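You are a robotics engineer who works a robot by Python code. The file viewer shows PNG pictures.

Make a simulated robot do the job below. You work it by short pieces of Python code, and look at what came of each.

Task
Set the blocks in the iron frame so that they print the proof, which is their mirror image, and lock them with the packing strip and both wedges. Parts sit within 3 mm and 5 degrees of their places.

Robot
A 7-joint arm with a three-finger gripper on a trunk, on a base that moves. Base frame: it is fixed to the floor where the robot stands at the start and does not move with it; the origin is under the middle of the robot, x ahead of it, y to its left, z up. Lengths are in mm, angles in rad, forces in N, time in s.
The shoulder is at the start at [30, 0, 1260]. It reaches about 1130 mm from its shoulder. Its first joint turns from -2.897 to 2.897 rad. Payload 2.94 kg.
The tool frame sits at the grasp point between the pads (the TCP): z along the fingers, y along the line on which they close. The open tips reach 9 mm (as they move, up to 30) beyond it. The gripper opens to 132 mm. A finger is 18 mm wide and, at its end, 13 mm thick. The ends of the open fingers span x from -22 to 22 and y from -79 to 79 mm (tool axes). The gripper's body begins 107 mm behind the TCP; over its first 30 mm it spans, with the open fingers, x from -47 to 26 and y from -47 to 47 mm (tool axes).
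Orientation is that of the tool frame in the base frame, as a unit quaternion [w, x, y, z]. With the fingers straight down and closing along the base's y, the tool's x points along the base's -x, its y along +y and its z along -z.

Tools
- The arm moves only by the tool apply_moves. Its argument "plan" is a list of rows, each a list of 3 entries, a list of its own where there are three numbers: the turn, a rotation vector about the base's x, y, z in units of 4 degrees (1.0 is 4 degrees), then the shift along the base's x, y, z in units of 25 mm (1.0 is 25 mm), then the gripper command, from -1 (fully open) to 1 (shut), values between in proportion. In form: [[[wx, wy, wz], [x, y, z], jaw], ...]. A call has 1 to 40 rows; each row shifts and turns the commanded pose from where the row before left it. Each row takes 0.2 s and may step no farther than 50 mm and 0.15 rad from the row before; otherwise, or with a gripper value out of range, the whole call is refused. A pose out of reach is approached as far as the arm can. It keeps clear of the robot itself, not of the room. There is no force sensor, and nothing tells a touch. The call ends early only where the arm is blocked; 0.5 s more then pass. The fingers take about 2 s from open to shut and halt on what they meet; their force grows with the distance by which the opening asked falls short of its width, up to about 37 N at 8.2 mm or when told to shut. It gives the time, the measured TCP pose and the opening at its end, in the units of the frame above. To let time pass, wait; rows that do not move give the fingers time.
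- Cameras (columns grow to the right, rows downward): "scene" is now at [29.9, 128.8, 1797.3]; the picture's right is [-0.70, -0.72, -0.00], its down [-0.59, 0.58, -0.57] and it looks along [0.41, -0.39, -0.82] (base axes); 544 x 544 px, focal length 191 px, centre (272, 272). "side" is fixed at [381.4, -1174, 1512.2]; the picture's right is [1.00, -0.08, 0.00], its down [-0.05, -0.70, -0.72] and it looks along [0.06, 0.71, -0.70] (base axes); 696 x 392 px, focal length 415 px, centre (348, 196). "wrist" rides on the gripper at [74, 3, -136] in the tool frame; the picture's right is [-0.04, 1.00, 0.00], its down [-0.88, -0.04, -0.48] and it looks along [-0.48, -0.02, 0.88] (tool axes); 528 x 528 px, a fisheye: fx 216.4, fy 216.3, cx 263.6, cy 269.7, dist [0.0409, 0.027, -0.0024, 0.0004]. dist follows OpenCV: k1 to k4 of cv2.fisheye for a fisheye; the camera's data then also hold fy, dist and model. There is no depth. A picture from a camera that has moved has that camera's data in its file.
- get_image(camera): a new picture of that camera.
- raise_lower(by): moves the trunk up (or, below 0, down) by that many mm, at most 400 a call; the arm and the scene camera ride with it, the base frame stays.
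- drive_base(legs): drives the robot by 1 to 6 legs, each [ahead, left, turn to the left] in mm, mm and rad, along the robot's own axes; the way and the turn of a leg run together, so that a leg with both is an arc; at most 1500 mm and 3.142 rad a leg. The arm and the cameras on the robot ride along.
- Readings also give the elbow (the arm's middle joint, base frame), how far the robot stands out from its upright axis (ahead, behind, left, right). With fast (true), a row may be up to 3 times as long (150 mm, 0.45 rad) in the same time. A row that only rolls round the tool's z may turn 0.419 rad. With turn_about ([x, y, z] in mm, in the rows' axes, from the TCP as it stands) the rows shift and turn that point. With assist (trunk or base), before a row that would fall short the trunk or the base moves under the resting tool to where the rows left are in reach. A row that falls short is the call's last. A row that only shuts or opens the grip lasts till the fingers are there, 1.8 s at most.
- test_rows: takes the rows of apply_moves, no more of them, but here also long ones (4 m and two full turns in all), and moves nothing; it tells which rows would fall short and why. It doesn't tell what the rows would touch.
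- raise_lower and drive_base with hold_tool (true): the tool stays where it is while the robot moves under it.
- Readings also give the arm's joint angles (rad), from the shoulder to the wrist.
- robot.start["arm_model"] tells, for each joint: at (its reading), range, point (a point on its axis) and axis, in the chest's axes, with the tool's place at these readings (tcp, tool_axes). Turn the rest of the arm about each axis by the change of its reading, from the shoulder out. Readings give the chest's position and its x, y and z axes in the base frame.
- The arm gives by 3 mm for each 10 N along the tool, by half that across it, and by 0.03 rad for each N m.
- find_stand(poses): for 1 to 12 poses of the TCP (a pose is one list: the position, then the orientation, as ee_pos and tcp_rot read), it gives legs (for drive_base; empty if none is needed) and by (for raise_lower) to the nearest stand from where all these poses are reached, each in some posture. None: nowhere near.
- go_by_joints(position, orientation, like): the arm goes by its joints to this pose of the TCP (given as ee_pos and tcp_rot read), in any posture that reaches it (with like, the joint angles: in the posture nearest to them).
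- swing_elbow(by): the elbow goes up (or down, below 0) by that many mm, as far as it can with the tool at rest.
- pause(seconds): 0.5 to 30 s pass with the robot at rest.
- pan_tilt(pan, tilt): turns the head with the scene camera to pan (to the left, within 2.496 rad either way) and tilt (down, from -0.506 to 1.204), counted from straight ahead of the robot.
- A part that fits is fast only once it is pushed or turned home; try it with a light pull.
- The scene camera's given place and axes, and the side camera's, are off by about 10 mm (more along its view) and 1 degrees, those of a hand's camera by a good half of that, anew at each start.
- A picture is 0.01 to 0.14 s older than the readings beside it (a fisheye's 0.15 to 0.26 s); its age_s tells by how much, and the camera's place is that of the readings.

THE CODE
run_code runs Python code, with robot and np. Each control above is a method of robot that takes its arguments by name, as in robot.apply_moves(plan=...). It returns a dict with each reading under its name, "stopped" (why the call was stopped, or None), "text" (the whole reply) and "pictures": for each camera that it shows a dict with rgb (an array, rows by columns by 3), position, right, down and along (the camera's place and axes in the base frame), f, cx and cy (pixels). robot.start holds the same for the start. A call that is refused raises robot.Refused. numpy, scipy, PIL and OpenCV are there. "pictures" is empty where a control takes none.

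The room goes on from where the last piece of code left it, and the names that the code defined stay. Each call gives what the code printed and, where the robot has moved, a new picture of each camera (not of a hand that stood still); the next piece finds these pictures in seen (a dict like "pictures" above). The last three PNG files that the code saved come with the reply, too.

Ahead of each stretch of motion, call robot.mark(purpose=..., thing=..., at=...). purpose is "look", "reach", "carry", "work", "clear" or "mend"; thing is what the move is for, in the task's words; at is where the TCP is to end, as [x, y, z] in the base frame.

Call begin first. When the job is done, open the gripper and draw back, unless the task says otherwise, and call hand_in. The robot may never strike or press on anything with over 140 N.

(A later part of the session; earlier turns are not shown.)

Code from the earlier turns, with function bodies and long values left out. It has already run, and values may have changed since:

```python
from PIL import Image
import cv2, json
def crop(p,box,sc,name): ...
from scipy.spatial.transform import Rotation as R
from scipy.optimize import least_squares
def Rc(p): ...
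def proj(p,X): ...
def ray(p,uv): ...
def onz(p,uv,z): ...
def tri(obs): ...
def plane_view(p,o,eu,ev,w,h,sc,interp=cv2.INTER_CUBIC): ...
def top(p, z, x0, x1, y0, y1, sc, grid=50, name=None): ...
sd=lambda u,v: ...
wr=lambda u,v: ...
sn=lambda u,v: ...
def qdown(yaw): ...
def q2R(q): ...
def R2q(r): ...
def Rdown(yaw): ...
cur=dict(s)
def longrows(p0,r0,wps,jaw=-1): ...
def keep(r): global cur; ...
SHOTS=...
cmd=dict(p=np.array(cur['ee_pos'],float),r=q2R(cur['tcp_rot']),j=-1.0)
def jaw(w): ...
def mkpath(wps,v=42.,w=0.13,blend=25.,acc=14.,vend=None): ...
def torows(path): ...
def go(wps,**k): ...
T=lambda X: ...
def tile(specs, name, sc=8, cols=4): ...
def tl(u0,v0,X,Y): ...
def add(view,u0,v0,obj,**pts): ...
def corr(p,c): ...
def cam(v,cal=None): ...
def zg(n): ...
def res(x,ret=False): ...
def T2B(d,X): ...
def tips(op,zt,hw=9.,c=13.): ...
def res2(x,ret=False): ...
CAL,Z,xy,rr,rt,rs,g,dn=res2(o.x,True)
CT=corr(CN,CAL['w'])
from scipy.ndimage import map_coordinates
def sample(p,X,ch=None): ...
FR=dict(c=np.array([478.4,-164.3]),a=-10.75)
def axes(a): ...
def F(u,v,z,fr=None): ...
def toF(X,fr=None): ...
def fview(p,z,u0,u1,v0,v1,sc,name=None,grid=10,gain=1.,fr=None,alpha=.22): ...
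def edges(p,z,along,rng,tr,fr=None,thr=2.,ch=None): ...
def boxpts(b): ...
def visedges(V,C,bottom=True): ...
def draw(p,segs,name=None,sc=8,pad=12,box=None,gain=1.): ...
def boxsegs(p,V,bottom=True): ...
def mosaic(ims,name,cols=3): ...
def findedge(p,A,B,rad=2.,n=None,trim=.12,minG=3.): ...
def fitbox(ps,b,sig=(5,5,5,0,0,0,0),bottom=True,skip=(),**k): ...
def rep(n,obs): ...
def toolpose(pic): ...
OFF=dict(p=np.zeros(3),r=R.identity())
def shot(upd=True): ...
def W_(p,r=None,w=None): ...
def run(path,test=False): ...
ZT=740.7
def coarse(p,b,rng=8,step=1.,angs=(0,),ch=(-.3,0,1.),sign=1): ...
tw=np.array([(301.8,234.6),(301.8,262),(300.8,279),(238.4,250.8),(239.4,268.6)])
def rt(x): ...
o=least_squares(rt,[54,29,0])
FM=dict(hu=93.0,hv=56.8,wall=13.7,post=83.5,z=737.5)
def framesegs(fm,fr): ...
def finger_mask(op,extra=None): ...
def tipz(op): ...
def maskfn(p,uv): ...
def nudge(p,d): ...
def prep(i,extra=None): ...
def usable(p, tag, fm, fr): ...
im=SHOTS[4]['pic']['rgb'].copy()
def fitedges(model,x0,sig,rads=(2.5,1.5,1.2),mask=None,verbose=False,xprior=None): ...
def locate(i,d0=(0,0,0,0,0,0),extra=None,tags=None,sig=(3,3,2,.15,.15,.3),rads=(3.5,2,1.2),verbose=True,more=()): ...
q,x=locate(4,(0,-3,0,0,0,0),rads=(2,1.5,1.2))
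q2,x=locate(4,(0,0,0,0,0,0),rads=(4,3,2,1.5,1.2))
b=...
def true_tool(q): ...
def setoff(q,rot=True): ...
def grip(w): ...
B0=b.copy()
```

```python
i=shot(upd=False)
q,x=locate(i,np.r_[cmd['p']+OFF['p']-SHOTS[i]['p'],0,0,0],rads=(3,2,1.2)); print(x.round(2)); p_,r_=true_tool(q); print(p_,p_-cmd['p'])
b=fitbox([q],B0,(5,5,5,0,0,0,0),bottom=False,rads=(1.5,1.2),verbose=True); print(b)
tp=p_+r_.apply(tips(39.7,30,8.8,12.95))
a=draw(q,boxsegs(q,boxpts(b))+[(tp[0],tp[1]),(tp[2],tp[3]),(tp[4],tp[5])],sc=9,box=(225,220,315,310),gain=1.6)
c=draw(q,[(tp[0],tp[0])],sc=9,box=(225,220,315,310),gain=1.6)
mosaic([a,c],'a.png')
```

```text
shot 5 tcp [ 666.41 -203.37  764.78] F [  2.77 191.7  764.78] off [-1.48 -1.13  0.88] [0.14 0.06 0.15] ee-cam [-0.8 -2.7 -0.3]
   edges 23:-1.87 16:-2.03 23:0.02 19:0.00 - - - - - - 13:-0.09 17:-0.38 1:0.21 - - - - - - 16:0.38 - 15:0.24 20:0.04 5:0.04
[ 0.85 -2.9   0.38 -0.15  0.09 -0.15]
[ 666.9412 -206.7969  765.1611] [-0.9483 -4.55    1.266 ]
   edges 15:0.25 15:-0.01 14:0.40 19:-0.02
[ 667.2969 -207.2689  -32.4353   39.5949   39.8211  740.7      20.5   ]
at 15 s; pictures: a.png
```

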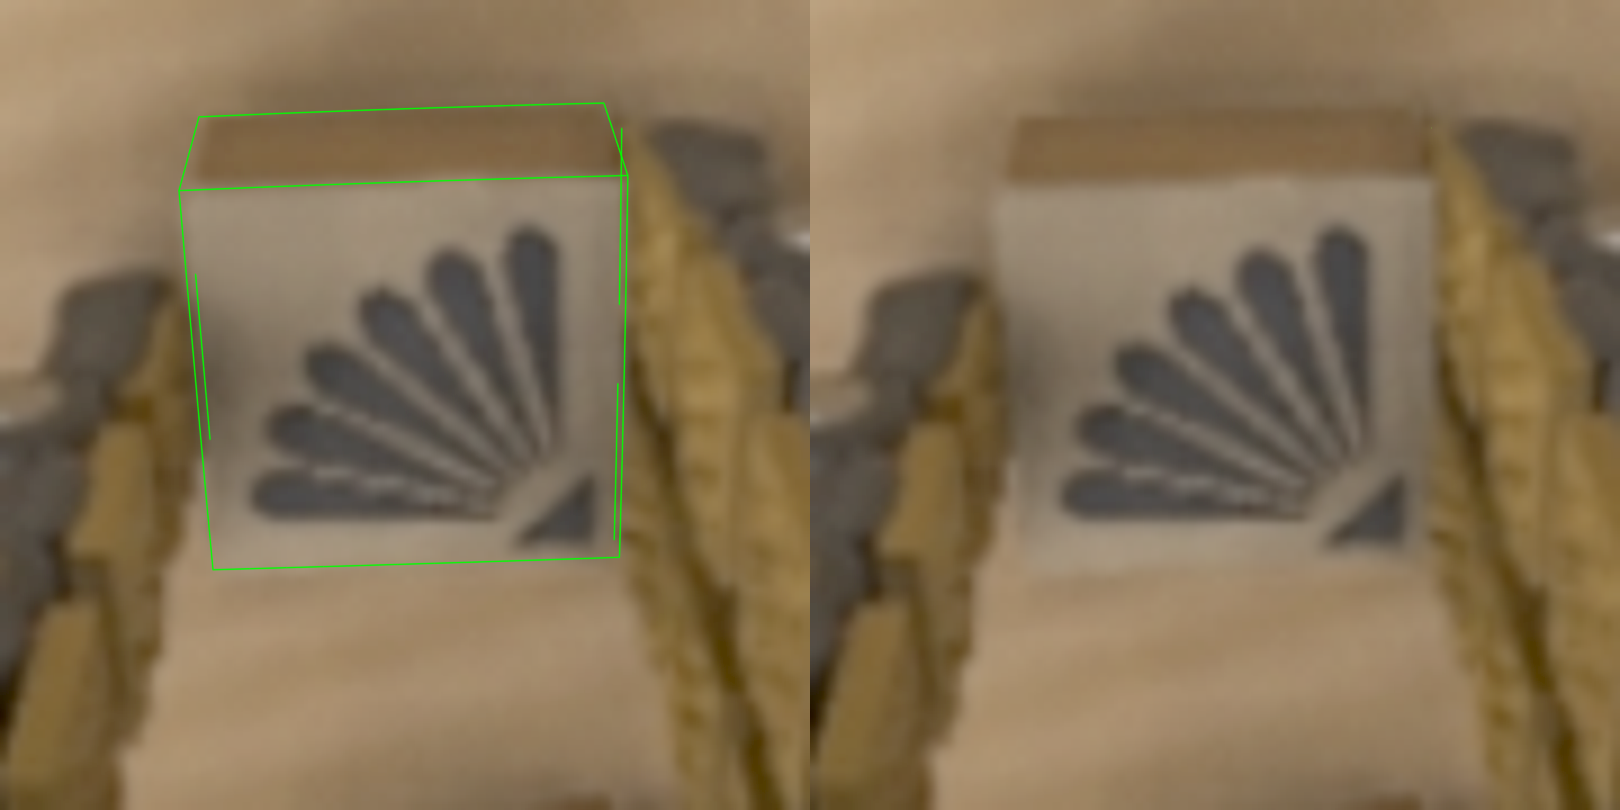

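```python
def boxT(V,p,r): return r.inv().apply(V-p)
HELD=boxT(boxpts(b),p_,r_); print(HELD.round(2))
ZF=723.6; HB=20.2
tgt=F(-71.5,35.5,787.5)
robot.mark(purpose='carry',thing='shell block',at=[float(v) for v in F(-71.5,36,768.5)])
here=cmd['p']+OFF['p']
OFF['p']=np.array([-1,-3.5,1.5])
go([W_(np.r_[here[:2],803]),W_(np.r_[tgt[:2],806],Rdown(-10.75)),W_(tgt)],v=36,blend=22)
i=shot(upd=False)
q,x=locate(i,np.zeros(6),extra=HELD,rads=(4,3,2,1.2)); print(x.round(2)); setoff(q)
p_,r_=true_tool(q)
draw(q,[(A,B) for A,B,t in framesegs(FM,FR)]+boxsegs(q,p_+r_.apply(HELD)),'a.png',sc=5,pad=10,gain=1.5)
```

```text
[[ 19.25 -20.04  24.51]
 [-20.34 -20.07  24.51]
 [-20.37  19.75  24.41]
 [ 19.22  19.78  24.42]
 [ 19.25 -19.99  45.01]
 [-20.35 -20.02  45.01]
 [-20.38  19.8   44.91]
 [ 19.22  19.83  44.92]]
None t 17.3 [526.1, -100.9, 785.9] [0.0, 0.091, 0.996, -0.001] open 39.7 q [-0.52, 0.759, 0.625, 1.356, -0.005, 0.394, 0.709]
shot 6 tcp [ 525.48 -101.74  785.55] F [-70.8   34.28 785.55] off [-2.33 -3.96 -0.45] [0.12 0.02 0.27] ee-cam [0.6 0.8 0.3]
   edges - - 15:0.30 13:0.20 21:-0.25 10:-0.04 1:1.27 14:1.07 17:0.13 15:0.04 - 14:-0.20 15:0.21 - - 17:-0.20 15:-0.11 26:0.06 25:-0.03 21:-0.02 17:-0.12 22:-0.62 18:-0.56 - 18:0.31 17:0.21 15:0.01 5:0.09
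[ 2.17 -0.32  1.72 -0.1   0.1  -0.02]
true tcp [ 527.4  -102.33  787.16] F [-70.57  36.28 787.16] off [-0.41 -4.56  1.16] [0.02 0.12 0.25]
at 17 s; pictures: scene, wrist, side, a.png
```

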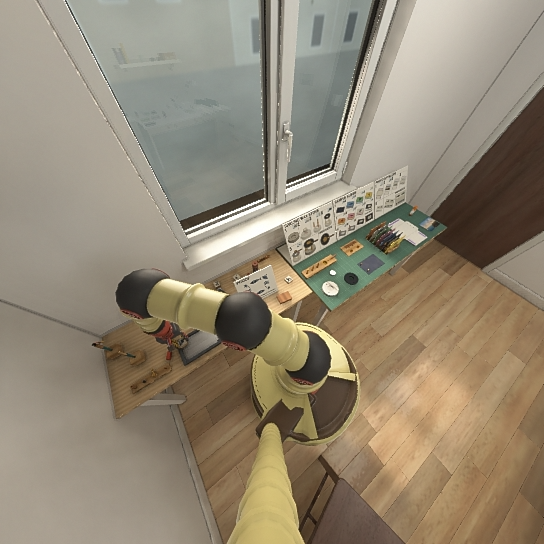

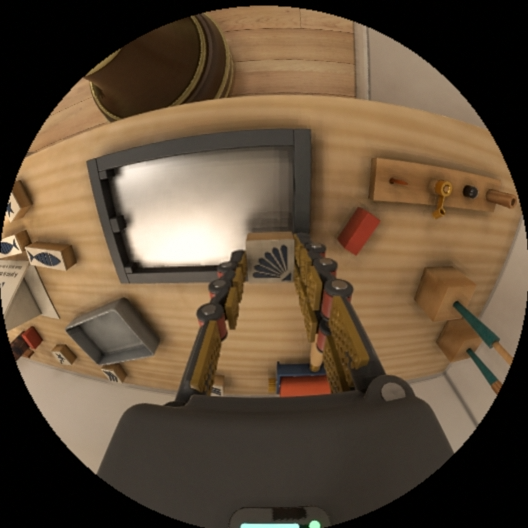

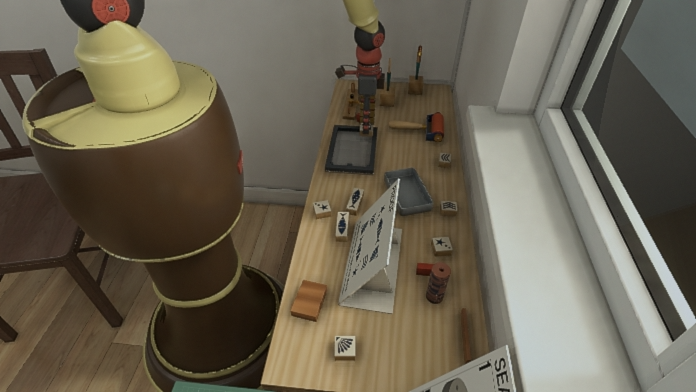

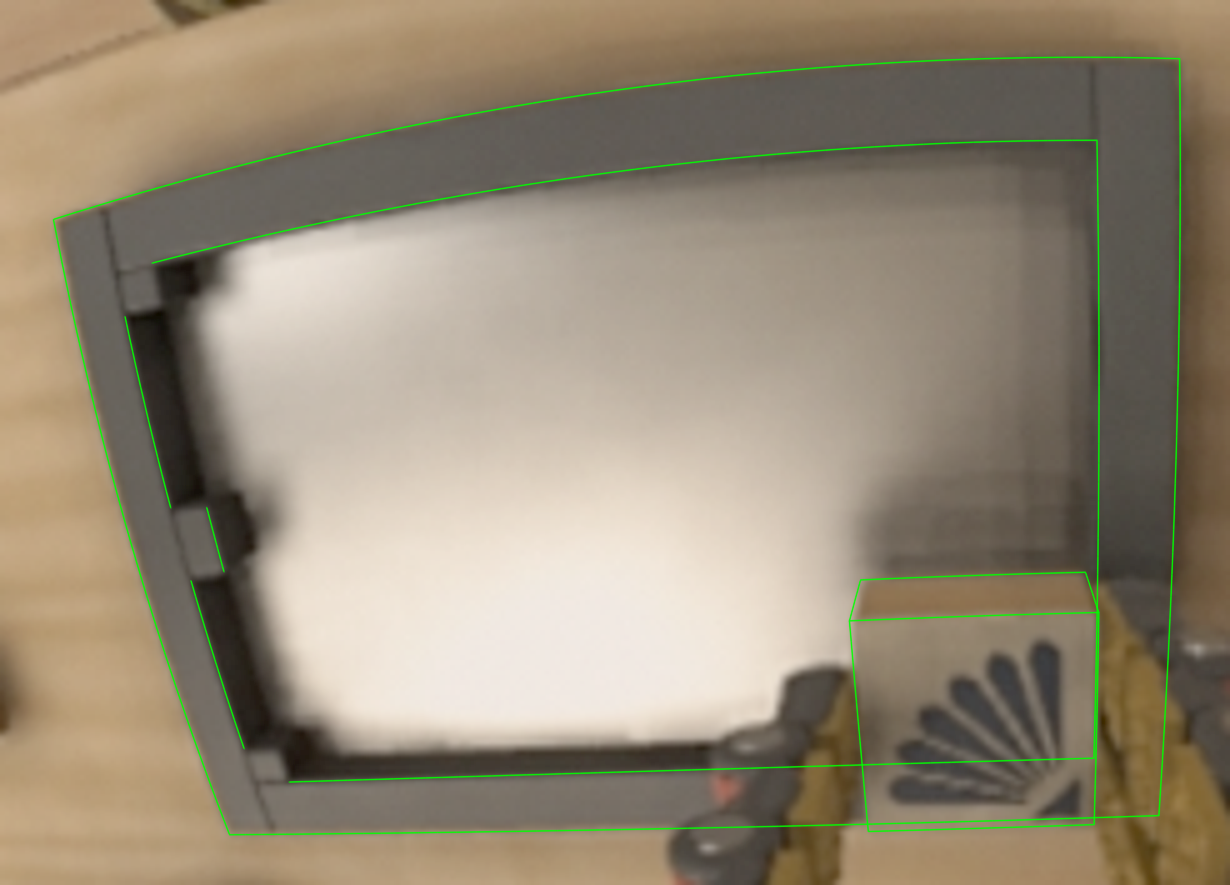

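```python
Q={6:q}
def place_pose(held,u,v,ztop,ang=0.,r_now=None):
    """tool pose that puts the held box level, its edges along the frame, top centre at u,v,ztop"""
    r_now=r_now or OFF['r']*cmd['r']
    e1=r_now.apply(held[1]-held[0]+held[2]-held[3]); e2=r_now.apply(held[3]-held[0]+held[2]-held[1])
    n=np.cross(e1,e2); n/=np.linalg.norm(n); n*=np.sign(n[2]); ax=np.cross(n,[0,0,1.])
    lev=R.from_rotvec(ax); e=lev.apply(e1 if np.linalg.norm(e1)>np.linalg.norm(e2) else e2)
    da=(FR['a']+ang-np.degrees(np.arctan2(e[1],e[0]))+45)%90-45
    r=R.from_euler('z',da,degrees=True)*lev*r_now
    return F(u,v,ztop)-r.apply(held[:4].mean(0)),r
ZP=743.7
pa,ra=place_pose(HELD,-71.3,35.6,ZP+15); pb,_=place_pose(HELD,-71.3,35.6,ZP+8); pc,_=place_pose(HELD,-71.9,36.8,ZP)
print(toF(pa),toF(pc),(ra*Rdown(-10.75).inv()).as_rotvec(degrees=True))
go([W_(pa+[0,0,1],ra),W_(pb),W_(pc)],v=6,acc=5,blend=2)
i=shot(upd=False)
q,x=locate(i,np.r_[cmd['p']+OFF['p']-SHOTS[i]['p'],0,0,0],extra=HELD,rads=(3,2,1.2)); print(x.round(2)); Q[i]=q
p_,r_=true_tool(q); print(toF(p_),p_-cmd['p'])
a=draw(q,[(A,B) for A,B,t in framesegs(FM,FR)]+boxsegs(q,p_+r_.apply(HELD)),sc=8,box=(225,205,335,315),gain=1.6)
c=draw(q,[(p_,p_)],sc=8,box=(225,205,335,315),gain=1.6); mosaic([a,c],'a.png')
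tile([(SHOTS[3]['pic'],(421,192),30,'3'),(SHOTS[6]['pic'],(360,231),30,'6'),(SHOTS[7]['pic'],(366,243),30,'7')],'b.png',sc=8,cols=3)
```

```text
[-71.5075  35.0466 783.1611] [-72.1075  36.2466 768.1611] [-0.1352  0.0384  0.042 ]
None t 18.4 [526.1, -98.1, 769.8] [-0.001, 0.096, 0.995, -0.001] open 39.7 q [-0.524, 0.799, 0.623, 1.325, -0.003, 0.391, 0.719]
shot 7 tcp [526.4  -98.61 769.68] F [-74.04  34.61 769.68] off [-1.66 -2.35  2.68] [ 0.14  0.18 -0.01] ee-cam [-0.3  0.5  0.1]
   edges - - 16:0.28 13:0.24 23:-0.07 18:-0.06 2:1.25 13:1.06 18:0.44 15:0.10 - 14:-0.19 16:0.25 17:-0.08 - 17:-0.07 15:-0.16 29:0.03 27:-0.06 22:-0.10 17:-0.14 24:-0.61 17:-0.60 - 19:0.29 18:0.20 16:0.01 5:0.00
[ 0.93 -1.69  1.28 -0.09  0.06 -0.08]
[-72.2001  35.7467 770.9145] [-0.8814 -4.3748  3.9146]
at 18 s; pictures: scene, wrist, side, a.png, b.png
```

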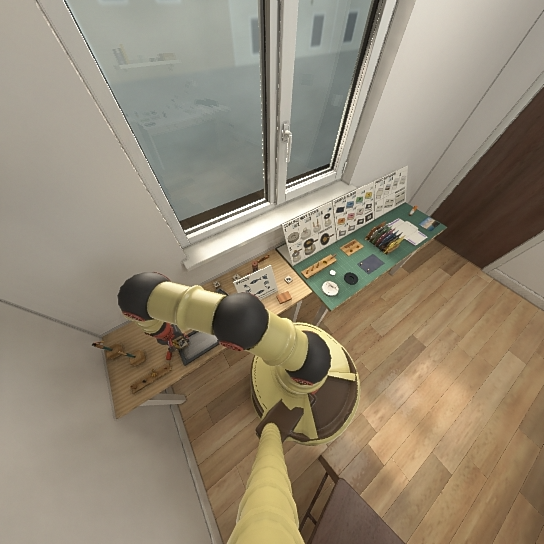

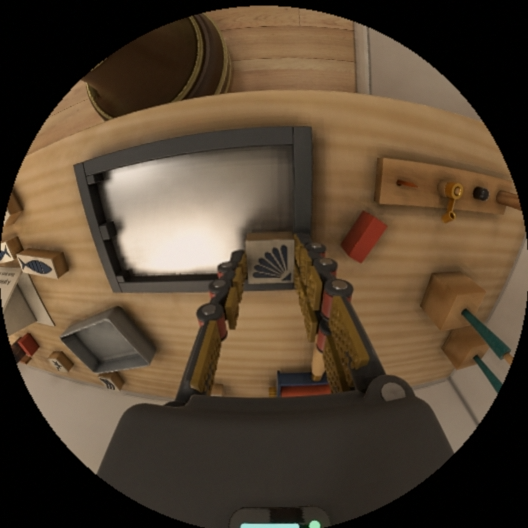

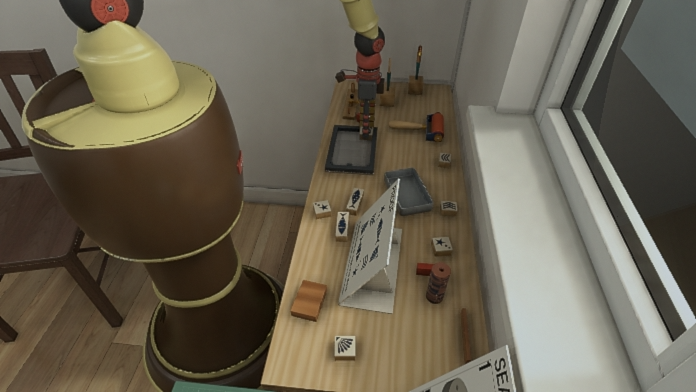

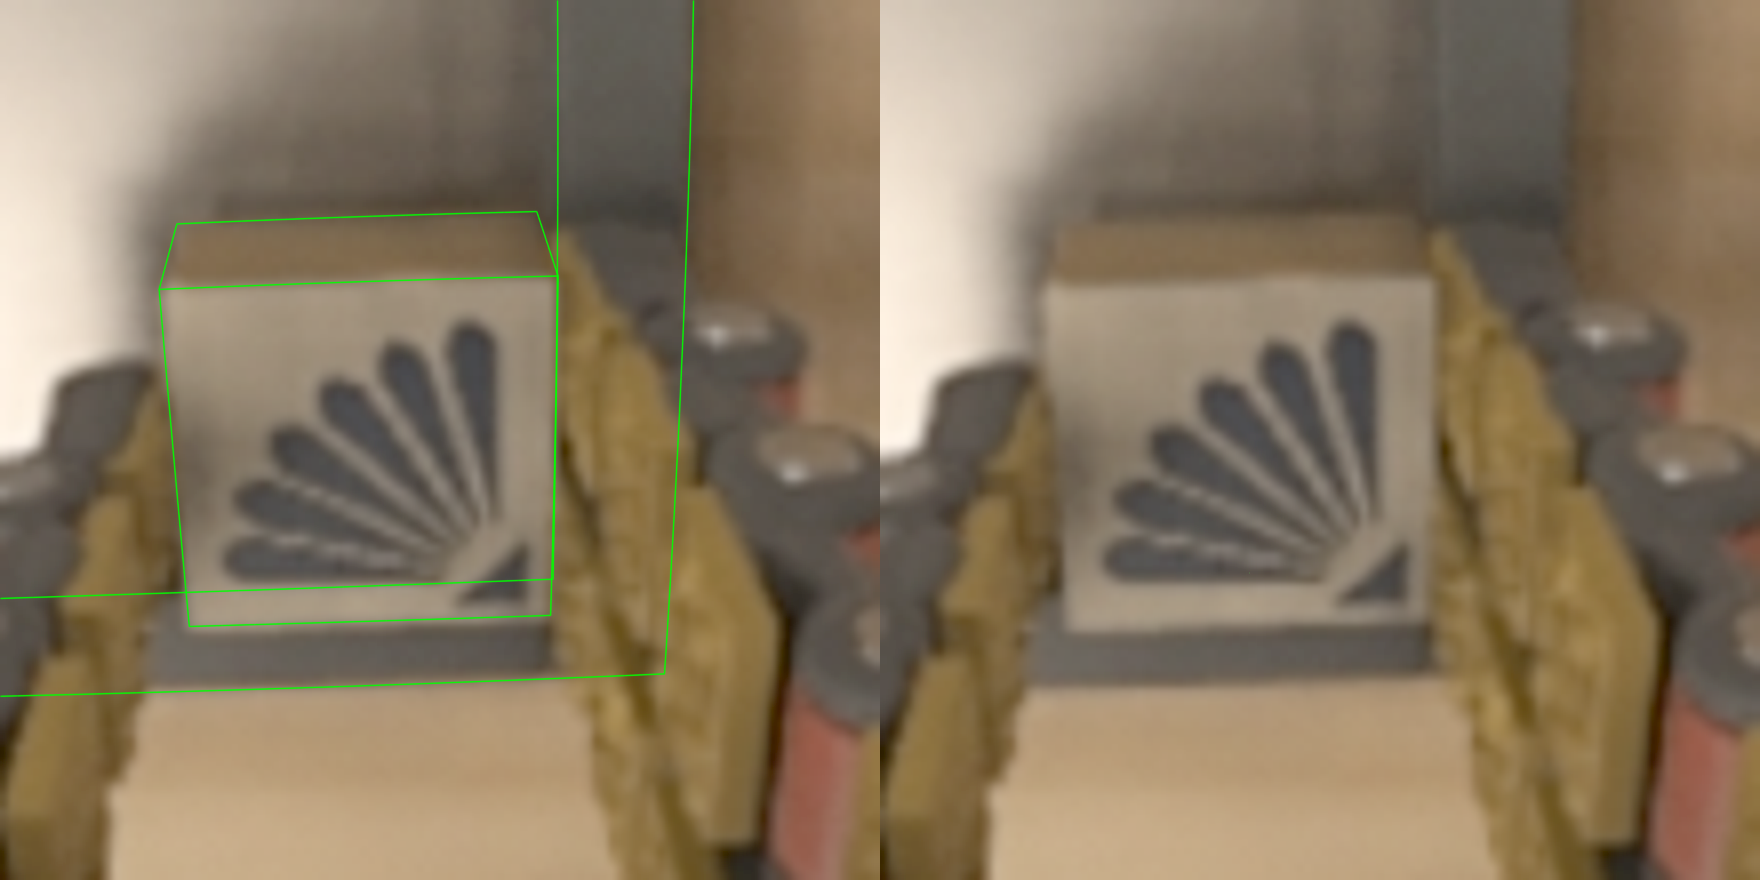

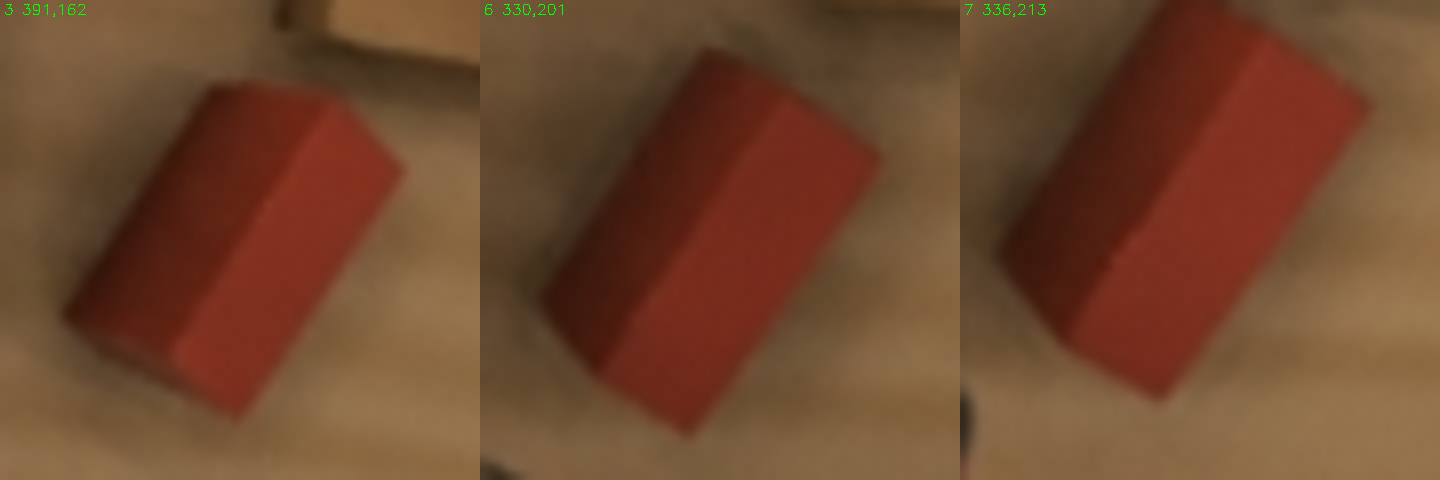

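```python
robot.mark(purpose='clear',thing='shell block',at=[float(v) for v in F(-72,36,795)])
def release(w,up=0.):
    rows=[]
    if up: cmd['p']=cmd['p']+[0,0,up]; rows.append([[0,0,0],[0,0,up/25],cmd['j']])
    cmd['j']=jaw(w); rows.append([[0,0,0],[0,0,0],cmd['j']]); return keep(robot.apply_moves(plan=rows))
release(52,2.3)
i=shot(upd=False)
q,x=locate(i,np.r_[cmd['p']+OFF['p']-SHOTS[i]['p'],0,0,0],extra=HELD,rads=(3,2,1.2)); Q[i]=q
p_,r_=true_tool(q); print(toF(p_),p_-cmd['p'])
def FB(u,v,lu,lv,zt=746.3,ang=0): return [*F(u,v,0)[:2],FR['a']+ang,lv,lu,zt,22.5]
def showF(b): return 'u %.2f v %.2f ang %.2f lu %.2f lv %.2f z %.2f'%(*toF(np.r_[b[:2],0])[:2],b[2]-FR['a'],b[4],b[3],b[5])
b=fitbox([q],FB(-72,36.5,39.7,39.7),(3,3,3,1,1,0,0),bottom=False,rads=(2,1.2),verbose=True); print(showF(b))
b=fitbox([Q[7]],FB(-72,36.5,39.7,39.7),(3,3,3,1,1,0,0),bottom=False,rads=(2,1.2),verbose=True); print(showF(b))
here=cmd['p']+OFF['p']
WA=[743.5,-247.1,-18.4,31.7,39.7,ZT,22.5]
tg=np.array([WA[0],WA[1],788])+Rdown(WA[2]).apply([-6,0,0])
robot.mark(purpose='reach',thing='chevron block',at=[float(tg[0]),float(tg[1]),764.])
OFF['p']=np.array([-.5,-4.6,1.5])
go([W_(np.r_[here[:2],803]),W_(np.r_[tg[:2],803],Rdown(WA[2]),54),W_(tg)],v=40,blend=20)
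i=shot(upd=False); p=cam(i)
b=coarse(p,WA); b=fitbox([p],b,(5,5,5,2,2,0,0),bottom=False,rads=(1.5,1.2),verbose=True); print(b)
draw(p,boxsegs(p,boxpts(b)),'a.png',sc=6,box=(200,190,340,330),gain=1.5)
```

```text
None t 19.5 [526.4, -98.4, 770.2] [-0.001, 0.096, 0.995, -0.001] open 52.1 q [-0.524, 0.799, 0.623, 1.326, -0.005, 0.389, 0.721]
shot 8 tcp [528.28 -98.45 770.52] F [-74.54  36.42 770.52] off [ 0.22 -2.2   1.22] [-0.    0.11 -0.03] ee-cam [-1.9  0.1 -0.3]
   edges - - 14:0.32 13:0.32 23:-0.15 19:-0.05 - 8:0.45 18:0.24 16:0.15 - 14:-0.20 16:0.20 21:0.01 2:-0.09 13:-0.18 15:-0.18 29:0.06 27:-0.04 22:-0.09 17:-0.04 24:-0.62 18:-0.46 - 19:0.31 18:0.20 16:-0.00 5:-0.00
[-73.1598  36.6289 770.3357] [ 0.1644 -3.5965  1.0357]
   edges 16:-0.00 18:-0.01 17:-0.03 20:-0.01
u -72.18 v 36.70 ang -0.62 lu 39.87 lv 40.15 z 746.30
   edges 17:0.02 17:0.01 16:-0.02 19:-0.03
u -71.90 v 36.63 ang -0.51 lu 39.29 lv 40.17 z 746.30
None t 22.3 [747.2, -248.2, 787.1] [0.003, 0.163, 0.987, 0.0] open 53.7 q [-0.195, 1.112, 0.377, 0.908, -0.002, 0.733, 0.524]
shot 9 tcp [ 748.26 -246.89  786.83] F [ 30.26 280.23 786.83] off [-1.44 -2.5   0.33] [ 0.02 -0.16 -0.17] ee-cam [-1.1 -1.3  0.3]
   edges 12:0.05 15:0.01 12:0.00 17:-0.01
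[ 742.5469 -244.1647  -18.1788   31.8523   39.4134  740.7      22.5   ]
at 22 s; pictures: scene, wrist, side, a.png
```

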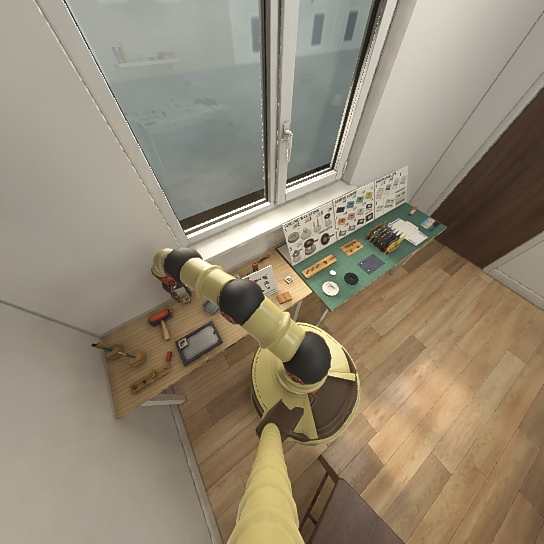

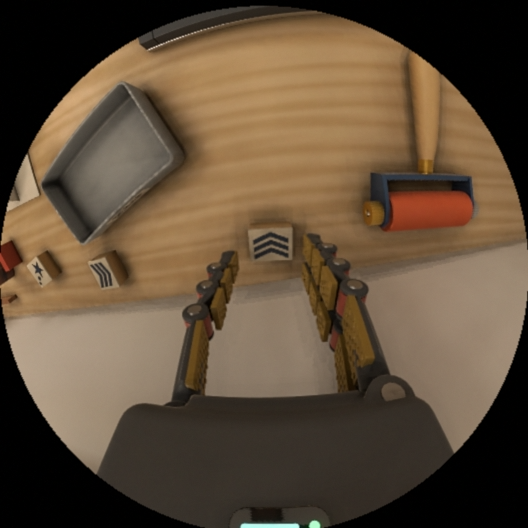

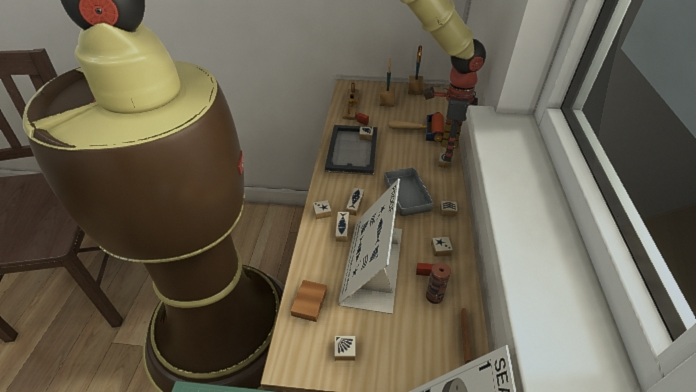

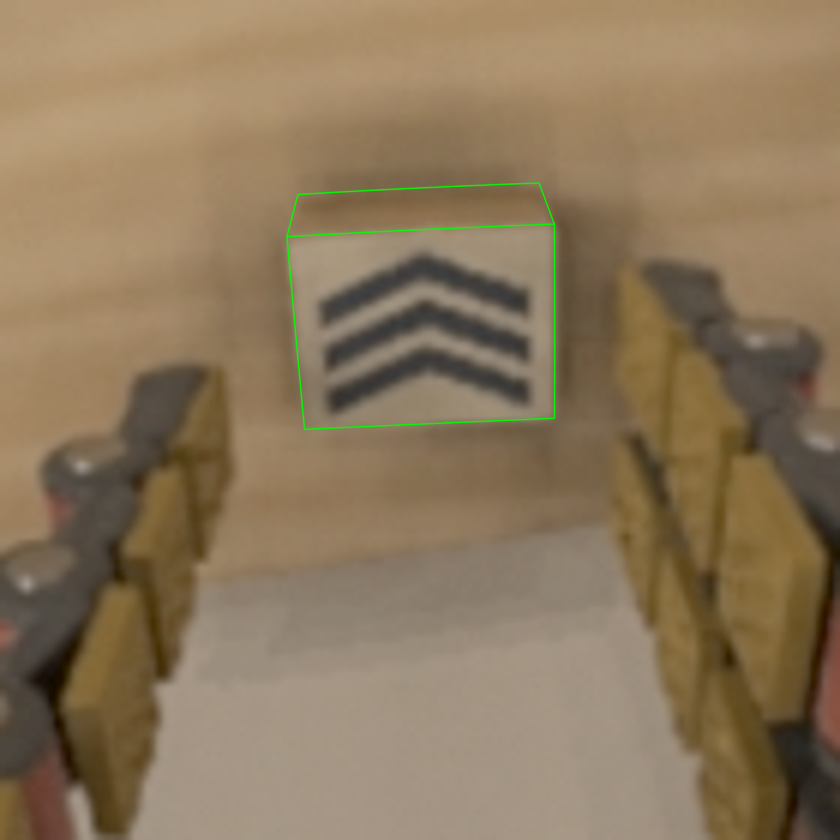

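```python
ZOFF=1.4
def relcam(i):
    """camera moved onto the commanded pose plus the known offset"""
    p=prep(i); d=SHOTS[i]; return nudge(p,np.r_[d['cmd']['p']+OFF['p']-d['p'],0,0,0])
q=relcam(9); b=fitbox([q],coarse(q,WA),(5,5,5,2,2,0,0),bottom=False,rads=(1.5,1.2)); print(b); setoff(q)
tg=np.array([b[0],b[1],ZT+23])+Rdown(b[2]).apply([-6,0,0])
go([W_(tg,Rdown(b[2]))],v=14,acc=8); grip(36)
def heldfit(i,b,verbose=True):
    q=relcam(i); q['mask']=None; bb=fitbox([q],b,(3,3,3,0,0,0,0),bottom=False,rads=(2,1.2),verbose=verbose); p_,r_=true_tool(q)
    H=boxT(boxpts(bb),p_,r_); print('in hand',H[:4].mean(0).round(2),'yaw',round(np.degrees(np.arctan2(*(H[1]-H[0])[1::-1])),2)); return H,q,bb
i=shot(upd=False); HELD,q,bb=heldfit(i,b)
assert 38.5<cur['opening']<41
here=cmd['p']+OFF['p']
ZP=746.3
pa,ra=place_pose(HELD,-71.5,-0.9,ZP+26.5,r_now=Rdown(169.25))
robot.mark(purpose='carry',thing='chevron block',at=[float(v) for v in pa-[0,0,26.5]])
def turnpath(p0,p1,y0,y1,n=4,tilt=None):
    return [W_(p0+(p1-p0)*k/n,Rdown(y0+(y1-y0)*k/n)) for k in range(1,n+1)]
OFF['p']=np.array([-.5,-4.3,1.3])
m0=F(10,190,812); m1=np.r_[pa[:2],812]
print(toF(pa),toF(here))
go([W_(np.r_[here[:2]+[-8,0],800]),W_(m0,Rdown(10))]+turnpath(m0,m1,10,169.25)+[W_(pa,ra)],v=42,w=.145,blend=20)
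i=shot(upd=False)
```

```text
[ 743.9333 -246.4139  -18.1807   32.0272   39.6625  740.7      22.5   ]
true tcp [ 749.19 -248.99  788.  ] F [ 32.15 281.54 788.  ] off [-0.5 -4.6  1.5] [ 0.02 -0.16 -0.17]
None t 23.4 [747.7, -246.5, 763.9] [-0.002, 0.156, 0.988, 0.0] open 53.7 q [-0.197, 1.171, 0.365, 0.864, 0.0, 0.738, 0.511]
None t 24.4 [747.8, -246.7, 764.0] [-0.002, 0.156, 0.988, -0.001] open 39.7 q [-0.197, 1.173, 0.363, 0.862, -0.002, 0.742, 0.513]
shot 10 tcp [ 748.7  -245.87  763.35] F [ 29.17 280.47 763.35] off [-1.43 -2.19  1.15] [-0.09  0.01  0.11] ee-cam [-0.9 -0.8  0.7]
   edges 14:0.10 15:0.06 14:0.08 20:-0.43
in hand [ 5.99 -0.35 23.01] yaw 179.5
[-71.1369  -6.9479 795.8   ] [ 31.3704 281.8391 763.7   ]
None t 30.3 [482.3, -93.2, 794.9] [0.0, 0.995, -0.095, -0.001] open 39.7 q [-0.571, 0.703, 0.675, 1.421, 0.002, 0.335, -2.381]
shot 11 tcp [484.41 -93.21 794.63] F [-71.51  -7.65 794.63] off [-1.12 -3.8   0.13] [-0.17 -0.12  0.21] ee-cam [-2.1  0.   0.3]
at 30 s; pictures: scene, wrist, side
```

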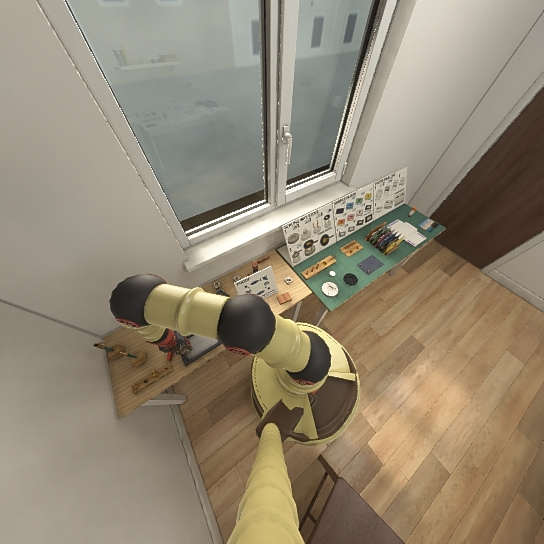

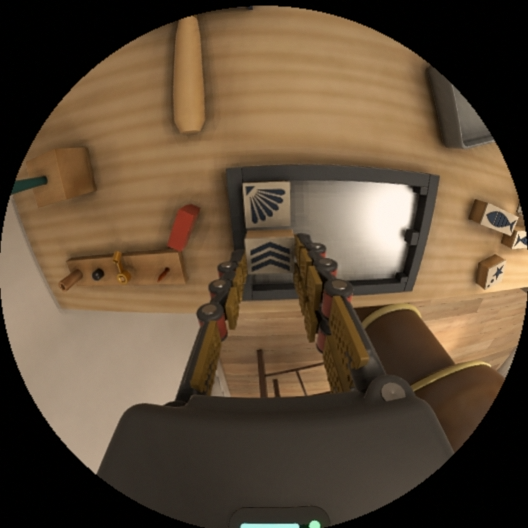

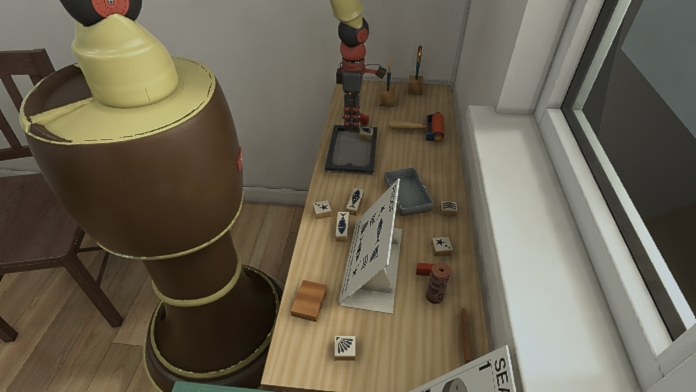

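```python
print({k:cur[k] for k in ['robot x, y, heading','chest position','chest axes','trunk travel left (down, up)','head pan, tilt']})
PLACED={'TL':FB(-72.1,36.7,39.7,39.7)}
def hidden_mask(p,boxes):
    m=p['mask']
    for b in boxes: cv2.fillConvexPoly(m,cv2.convexHull(np.round(proj(p,boxpts([*b[:3],b[3]+3,b[4]+3,b[5],b[5]-737]))).astype(np.int32)),1)
def locate(i,d0=None,extra=None,tags=None,sig=(3,3,1.5,.12,.12,.3),rads=(3,2,1.2),verbose=True,more=()):
    p=prep(i,extra); d=SHOTS[i]
    if d0 is None: d0=np.r_[d['cmd']['p']+OFF['p']-d['p'],0,0,0]
    m0=p['mask'].copy(); pp=nudge(p,d0); hidden_mask(pp,PLACED.values())
    S=[(A,B) for A,B,t in framesegs(FM,FR) if usable(p,t,FM,FR) and (tags is None or t in tags)]+list(more)
    def model(x):
        q=nudge(p,x); return [(q,A,B) for A,B in S]
    x=fitedges(model,d0,sig,rads=rads,mask=maskfn,verbose=verbose,xprior=np.r_[np.array(d0[:3])*.5,0,0,0]); q=nudge(p,x); q['mask']=m0; Q[i]=q; print('  nudge',x.round(2)); return q,x
q,x=locate(11,extra=HELD); setoff(q); p_,r_=true_tool(q)
b=fitbox([q],PLACED['TL'],(3,3,3,1,1,0,0),bottom=False,rads=(2,1.2),verbose=True,mask=maskfn); print('TL',showF(b))
b2=fitbox([q,Q[8]],PLACED['TL'],(3,3,3,1,1,3,0),bottom=False,rads=(2,1.2),verbose=True); print('TL both',showF(b2))
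def heldbox(H,p_,r_):
    V=p_+r_.apply(H); c=V[:4].mean(0); e1=V[1]-V[0]; e2=V[3]-V[0]
    return np.array([c[0],c[1],np.degrees(np.arctan2(e1[1],e1[0])),np.linalg.norm(e1),np.linalg.norm(e2),c[2],22.5])
qq=dict(q);qq['mask']=None
hb=fitbox([qq],heldbox(HELD,p_,r_),(2,2,2,0,0,0,0),bottom=False,rads=(1.5,1.2),verbose=True); print('held',showF(hb),showF(heldbox(HELD,p_,r_)))
draw(q,[(A,B) for A,B,t in framesegs(FM,FR)]+boxsegs(q,boxpts(hb))+boxsegs(q,boxpts(b),False),'a.png',sc=6,pad=8,gain=1.5)
```

```text
{'robot x, y, heading': [-16.2, -392.7, -0.0], 'chest position': [-8.1, -388.0, 1269.9], 'chest axes': [[1.0, 0.0002, -0.0049], [-0.0002, 1.0, -0.0036], [0.0049, 0.0036, 1.0]], 'trunk travel left (down, up)': [-324.0, 216.0], 'head pan, tilt': [-0.773, 0.965]}
   edges - 19:-0.11 17:-0.01 14:-0.01 16:-0.16 - - 12:0.10 5:-0.99 - - 14:-0.31 12:0.20 17:0.09 - - 14:0.05 - 11:0.42 19:0.02 14:0.31 16:0.20 17:-0.01 4:-0.05
  nudge [ 2.57 -0.69  1.57 -0.04  0.15 -0.27]
true tcp [486.68 -93.63 796.41] F [-71.52  -5.35 796.41] off [ 1.14 -4.22  1.91] [-0.21  0.03 -0.05]
   edges 17:-0.01 19:-0.00 17:-0.02 7:-0.12
TL u -72.46 v 37.09 ang -0.34 lu 40.06 lv 40.04 z 746.30
   edges 17:0.08 18:-0.01 17:-0.31 17:0.01 16:-0.21 18:-0.05 17:0.19 20:-0.10
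TL both u -72.33 v 36.99 ang -0.44 lu 40.05 lv 40.20 z 745.70
   edges 14:0.10 17:-0.03 11:0.28 19:-0.20
held u -71.54 v 0.56 ang 180.52 lu 39.66 lv 32.03 z 773.39 u -71.79 v 0.64 ang 180.11 lu 39.66 lv 32.03 z 773.39
at 30 s; pictures: a.png
```

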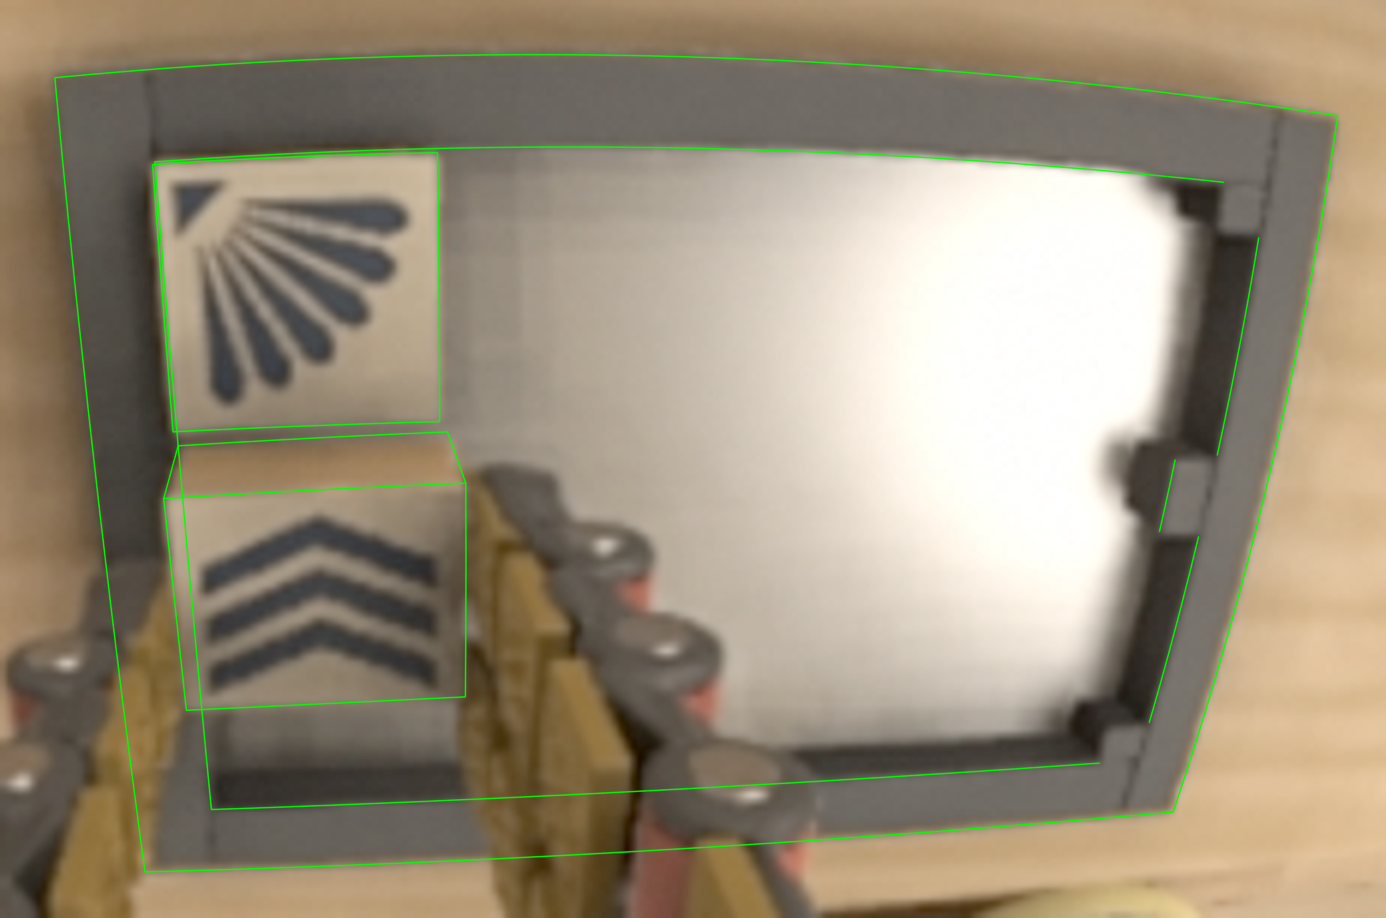

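```python
PLACED['TL']=FB(-72.3,36.95,39.9,39.9,746.)
HELD=boxT(boxpts(hb),p_,r_); ZP=746.0
pa,ra=place_pose(HELD,-71.6,-0.5,ZP+24); pb,_=place_pose(HELD,-71.6,-0.5,ZP+9); pc,_=place_pose(HELD,-71.8,1.3,ZP-.2)
go([W_(pa,ra),W_(pb),W_(pc)],v=7,acc=5,blend=2)
def check(i,key,lu,lv,extra=True):
    q,x=locate(i,extra=HELD if extra else None,verbose=False); p_,r_=true_tool(q); print('  tcp F',toF(p_).round(2),'extra off',(p_-cmd['p']-OFF['p']).round(2),(r_*(OFF['r']*cmd['r']).inv()).as_rotvec(degrees=True).round(2))
    qq=dict(q);qq['mask']=None; h0=heldbox(HELD,p_,r_)
    hb=fitbox([qq],h0,(2,2,2,0,0,0,0),bottom=False,rads=(1.5,1.2)); print('  held',showF(hb),'| predicted',showF(h0))
    return q,hb
i=shot(upd=False); q,hb=check(i,'WL',39.7,32)
draw(q,[(A,B) for A,B,t in framesegs(FM,FR)][:0]+boxsegs(q,boxpts(hb),False),'a.png',sc=7,box=(205,160,345,320),gain=1.5)
```

```text
None t 31.6 [483.4, -92.6, 770.2] [-0.002, 0.995, -0.1, 0.0] open 39.7 q [-0.569, 0.761, 0.681, 1.381, 0.014, 0.316, -2.386]
shot 12 tcp [484.7  -93.4  770.54] F [-71.38  -7.33 770.54] off [-1.62 -4.16  3.64] [ 0.03 -0.    0.16] ee-cam [-1.3  0.8 -0.3]
  nudge [ 1.28 -0.76  1.18 -0.02  0.12 -0.24]
  tcp F [-71.11  -6.21 771.89] extra off [-1.72 -0.42  3.07] [ 0.23  0.09 -0.02]
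  held u -71.18 v -0.67 ang 179.56 lu 39.66 lv 32.03 z 748.86 | predicted u -71.15 v -0.36 ang 179.98 lu 39.66 lv 32.03 z 748.86
at 32 s; pictures: scene, wrist, side, a.png
```

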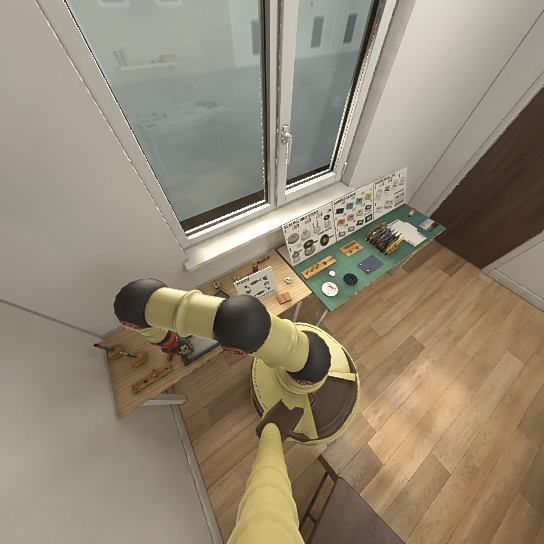

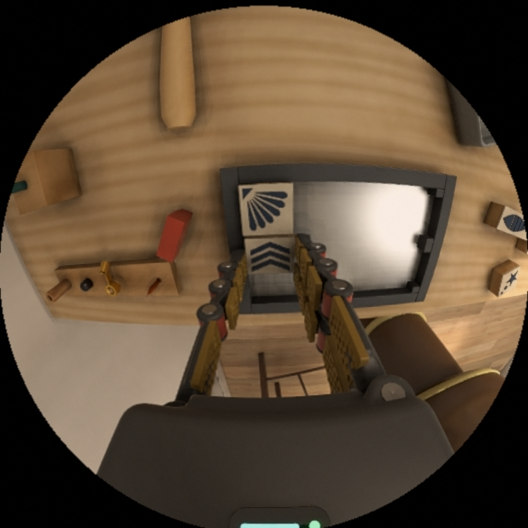

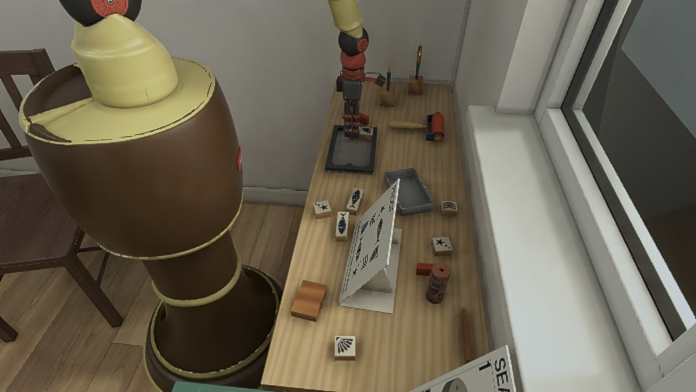

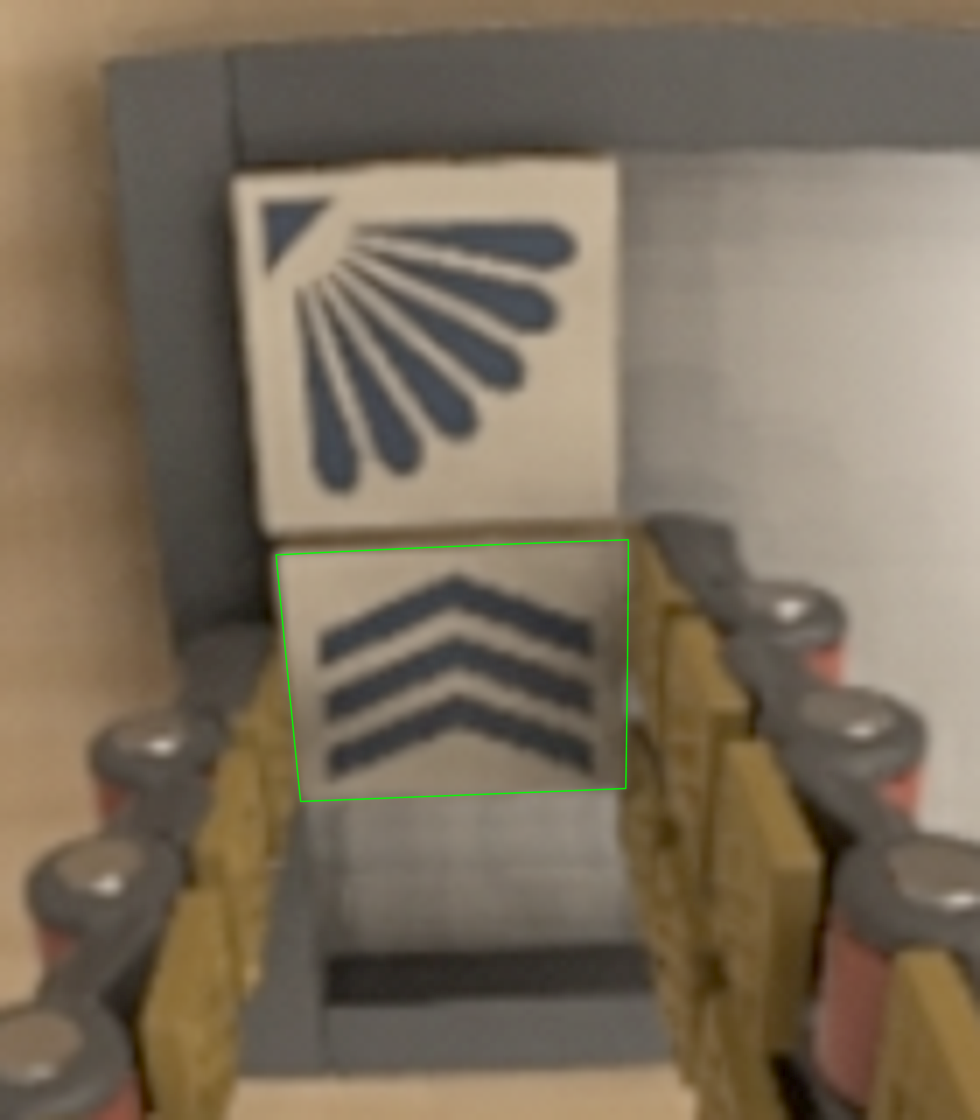

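```python
eu,ev=axes(FR['a'])
go([(cmd['p']+np.array([0,0,2.4])+0.9*ev,)],v=5,acc=5)
i=shot(upd=False); q,hb=check(i,'WL',39.7,32)
release(50)
j=shot(upd=False); q2,hb2=check(j,'WL',39.7,32)
def align(pa_,ba,pb_,bb,shrink=3.,freez=True):
    """photometric: pose of the pattern in picture b, given its pose ba in picture a"""
    s1,s2=np.meshgrid(np.arange(-ba[3]/2+shrink,ba[3]/2-shrink,.5),np.arange(-ba[4]/2+shrink,ba[4]/2-shrink,.5)); s1=s1.ravel();s2=s2.ravel()
    def pts(b):
        a=np.radians(b[2]); return np.stack([b[0]+s1*np.cos(a)-s2*np.sin(a),b[1]+s1*np.sin(a)+s2*np.cos(a),b[5]+0*s1],1)
    from scipy.ndimage import gaussian_filter
    def smp(p,X,g): uv=proj(p,X); return map_coordinates(g,[uv[:,1],uv[:,0]],order=1)
    x=np.array([bb[0],bb[1],bb[2],bb[5]],float)
    for sg in (1.5,.7):
        ga,gb=[gaussian_filter(np.log(p['rgb'][...,0].astype(float)+8),sg) for p in (pa_,pb_)]
        A=smp(pa_,pts(ba),ga); D=np.stack([A,np.ones_like(A),s1,s2,s1*s1,s2*s2,s1*s2],1); Pq=np.linalg.qr(D)[0]
        def rs(y):
            B=smp(pb_,pts([y[0],y[1],y[2],0,0,y[3] if freez else bb[5]]),gb); return B-Pq@(Pq.T@B)
        x=least_squares(lambda d:rs(x+d),np.zeros(4),diff_step=None,x_scale=1.,jac='3-point').x+x
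    out=np.array(bb,float); out[[0,1,2]]=x[:3]; out[5]=x[3] if freez else bb[5]; return out
for k in (12,i): print(k,showF(align(q2,hb2,Q[k],hb2)),'ref',showF(hb2))
q9=relcam(9) if False else nudge(prep(9),np.r_[SHOTS[9]['cmd']['p']+[-.5,-4.6,1.5]-SHOTS[9]['p'],0,0,0])
w9=np.array([743.9333,-246.4139,-18.1807,32.0272,39.6625,740.7,22.5])
for k in (12,i,j): print('from table',k,showF(align(q9,w9,Q[k],hb2)))
a=draw(q,boxsegs(q,boxpts(hb),False)[:1],sc=7,box=(215,170,325,300),gain=1.5);c=draw(q2,boxsegs(q2,boxpts(hb2),False)[:1],sc=7,box=(215,170,325,300),gain=1.5);mosaic([a,c],'a.png')
```

```text
None t 32.1 [484.9, -90.8, 769.4] [0.001, 0.995, -0.1, 0.0] open 39.7 q [-0.569, 0.761, 0.677, 1.379, 0.007, 0.321, -2.379]
shot 13 tcp [485.35 -92.   769.84] F [-72.88  -6.96 769.84] off [-1.86 -2.59  0.53] [-0.22  0.05  0.24] ee-cam [-0.4  1.2 -0.4]
  nudge [ 1.22 -1.47  0.77  0.12  0.06 -0.14]
  tcp F [-72.12  -5.67 770.71] extra off [-1.88  0.65 -0.5 ] [0.12 0.07 0.15]
  held u -72.11 v -0.21 ang 179.77 lu 39.66 lv 32.03 z 747.69 | predicted u -72.14 v 0.20 ang 180.15 lu 39.66 lv 32.03 z 747.69
None t 32.9 [485.3, -90.7, 769.5] [0.002, 0.995, -0.1, -0.001] open 50.2 q [-0.571, 0.761, 0.677, 1.379, 0.0, 0.321, -2.372]
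shot 14 tcp [486.13 -92.86 770.65] F [-72.18  -6.03 770.65] off [-1.07 -3.45  1.34] [-0.24  0.07  0.16] ee-cam [-0.8  2.2 -1.1]
  nudge [ 1.97 -0.68 -0.03  0.05  0.08  0.  ]
  tcp F [-71.95  -4.19 770.74] extra off [-0.45  0.2  -0.47] [0.02 0.12 0.21]
  held u -71.82 v 2.07 ang 179.39 lu 39.66 lv 32.03 z 747.71 | predicted u -71.94 v 1.67 ang 180.21 lu 39.66 lv 32.03 z 747.71
12 u -69.85 v 4.97 ang 176.62 lu 39.66 lv 32.03 z 751.25 ref u -71.82 v 2.07 ang 179.39 lu 39.66 lv 32.03 z 747.71
13 u -72.23 v 1.22 ang 179.23 lu 39.66 lv 32.03 z 749.39 ref u -71.82 v 2.07 ang 179.39 lu 39.66 lv 32.03 z 747.71
from table 12 u -71.19 v 1.43 ang 179.22 lu 39.66 lv 32.03 z 743.81
from table 13 u -72.25 v 0.41 ang 178.96 lu 39.66 lv 32.03 z 748.22
from table 14 u -71.82 v 1.29 ang 179.07 lu 39.66 lv 32.03 z 746.62
at 33 s; pictures: scene, wrist, side, a.png
```

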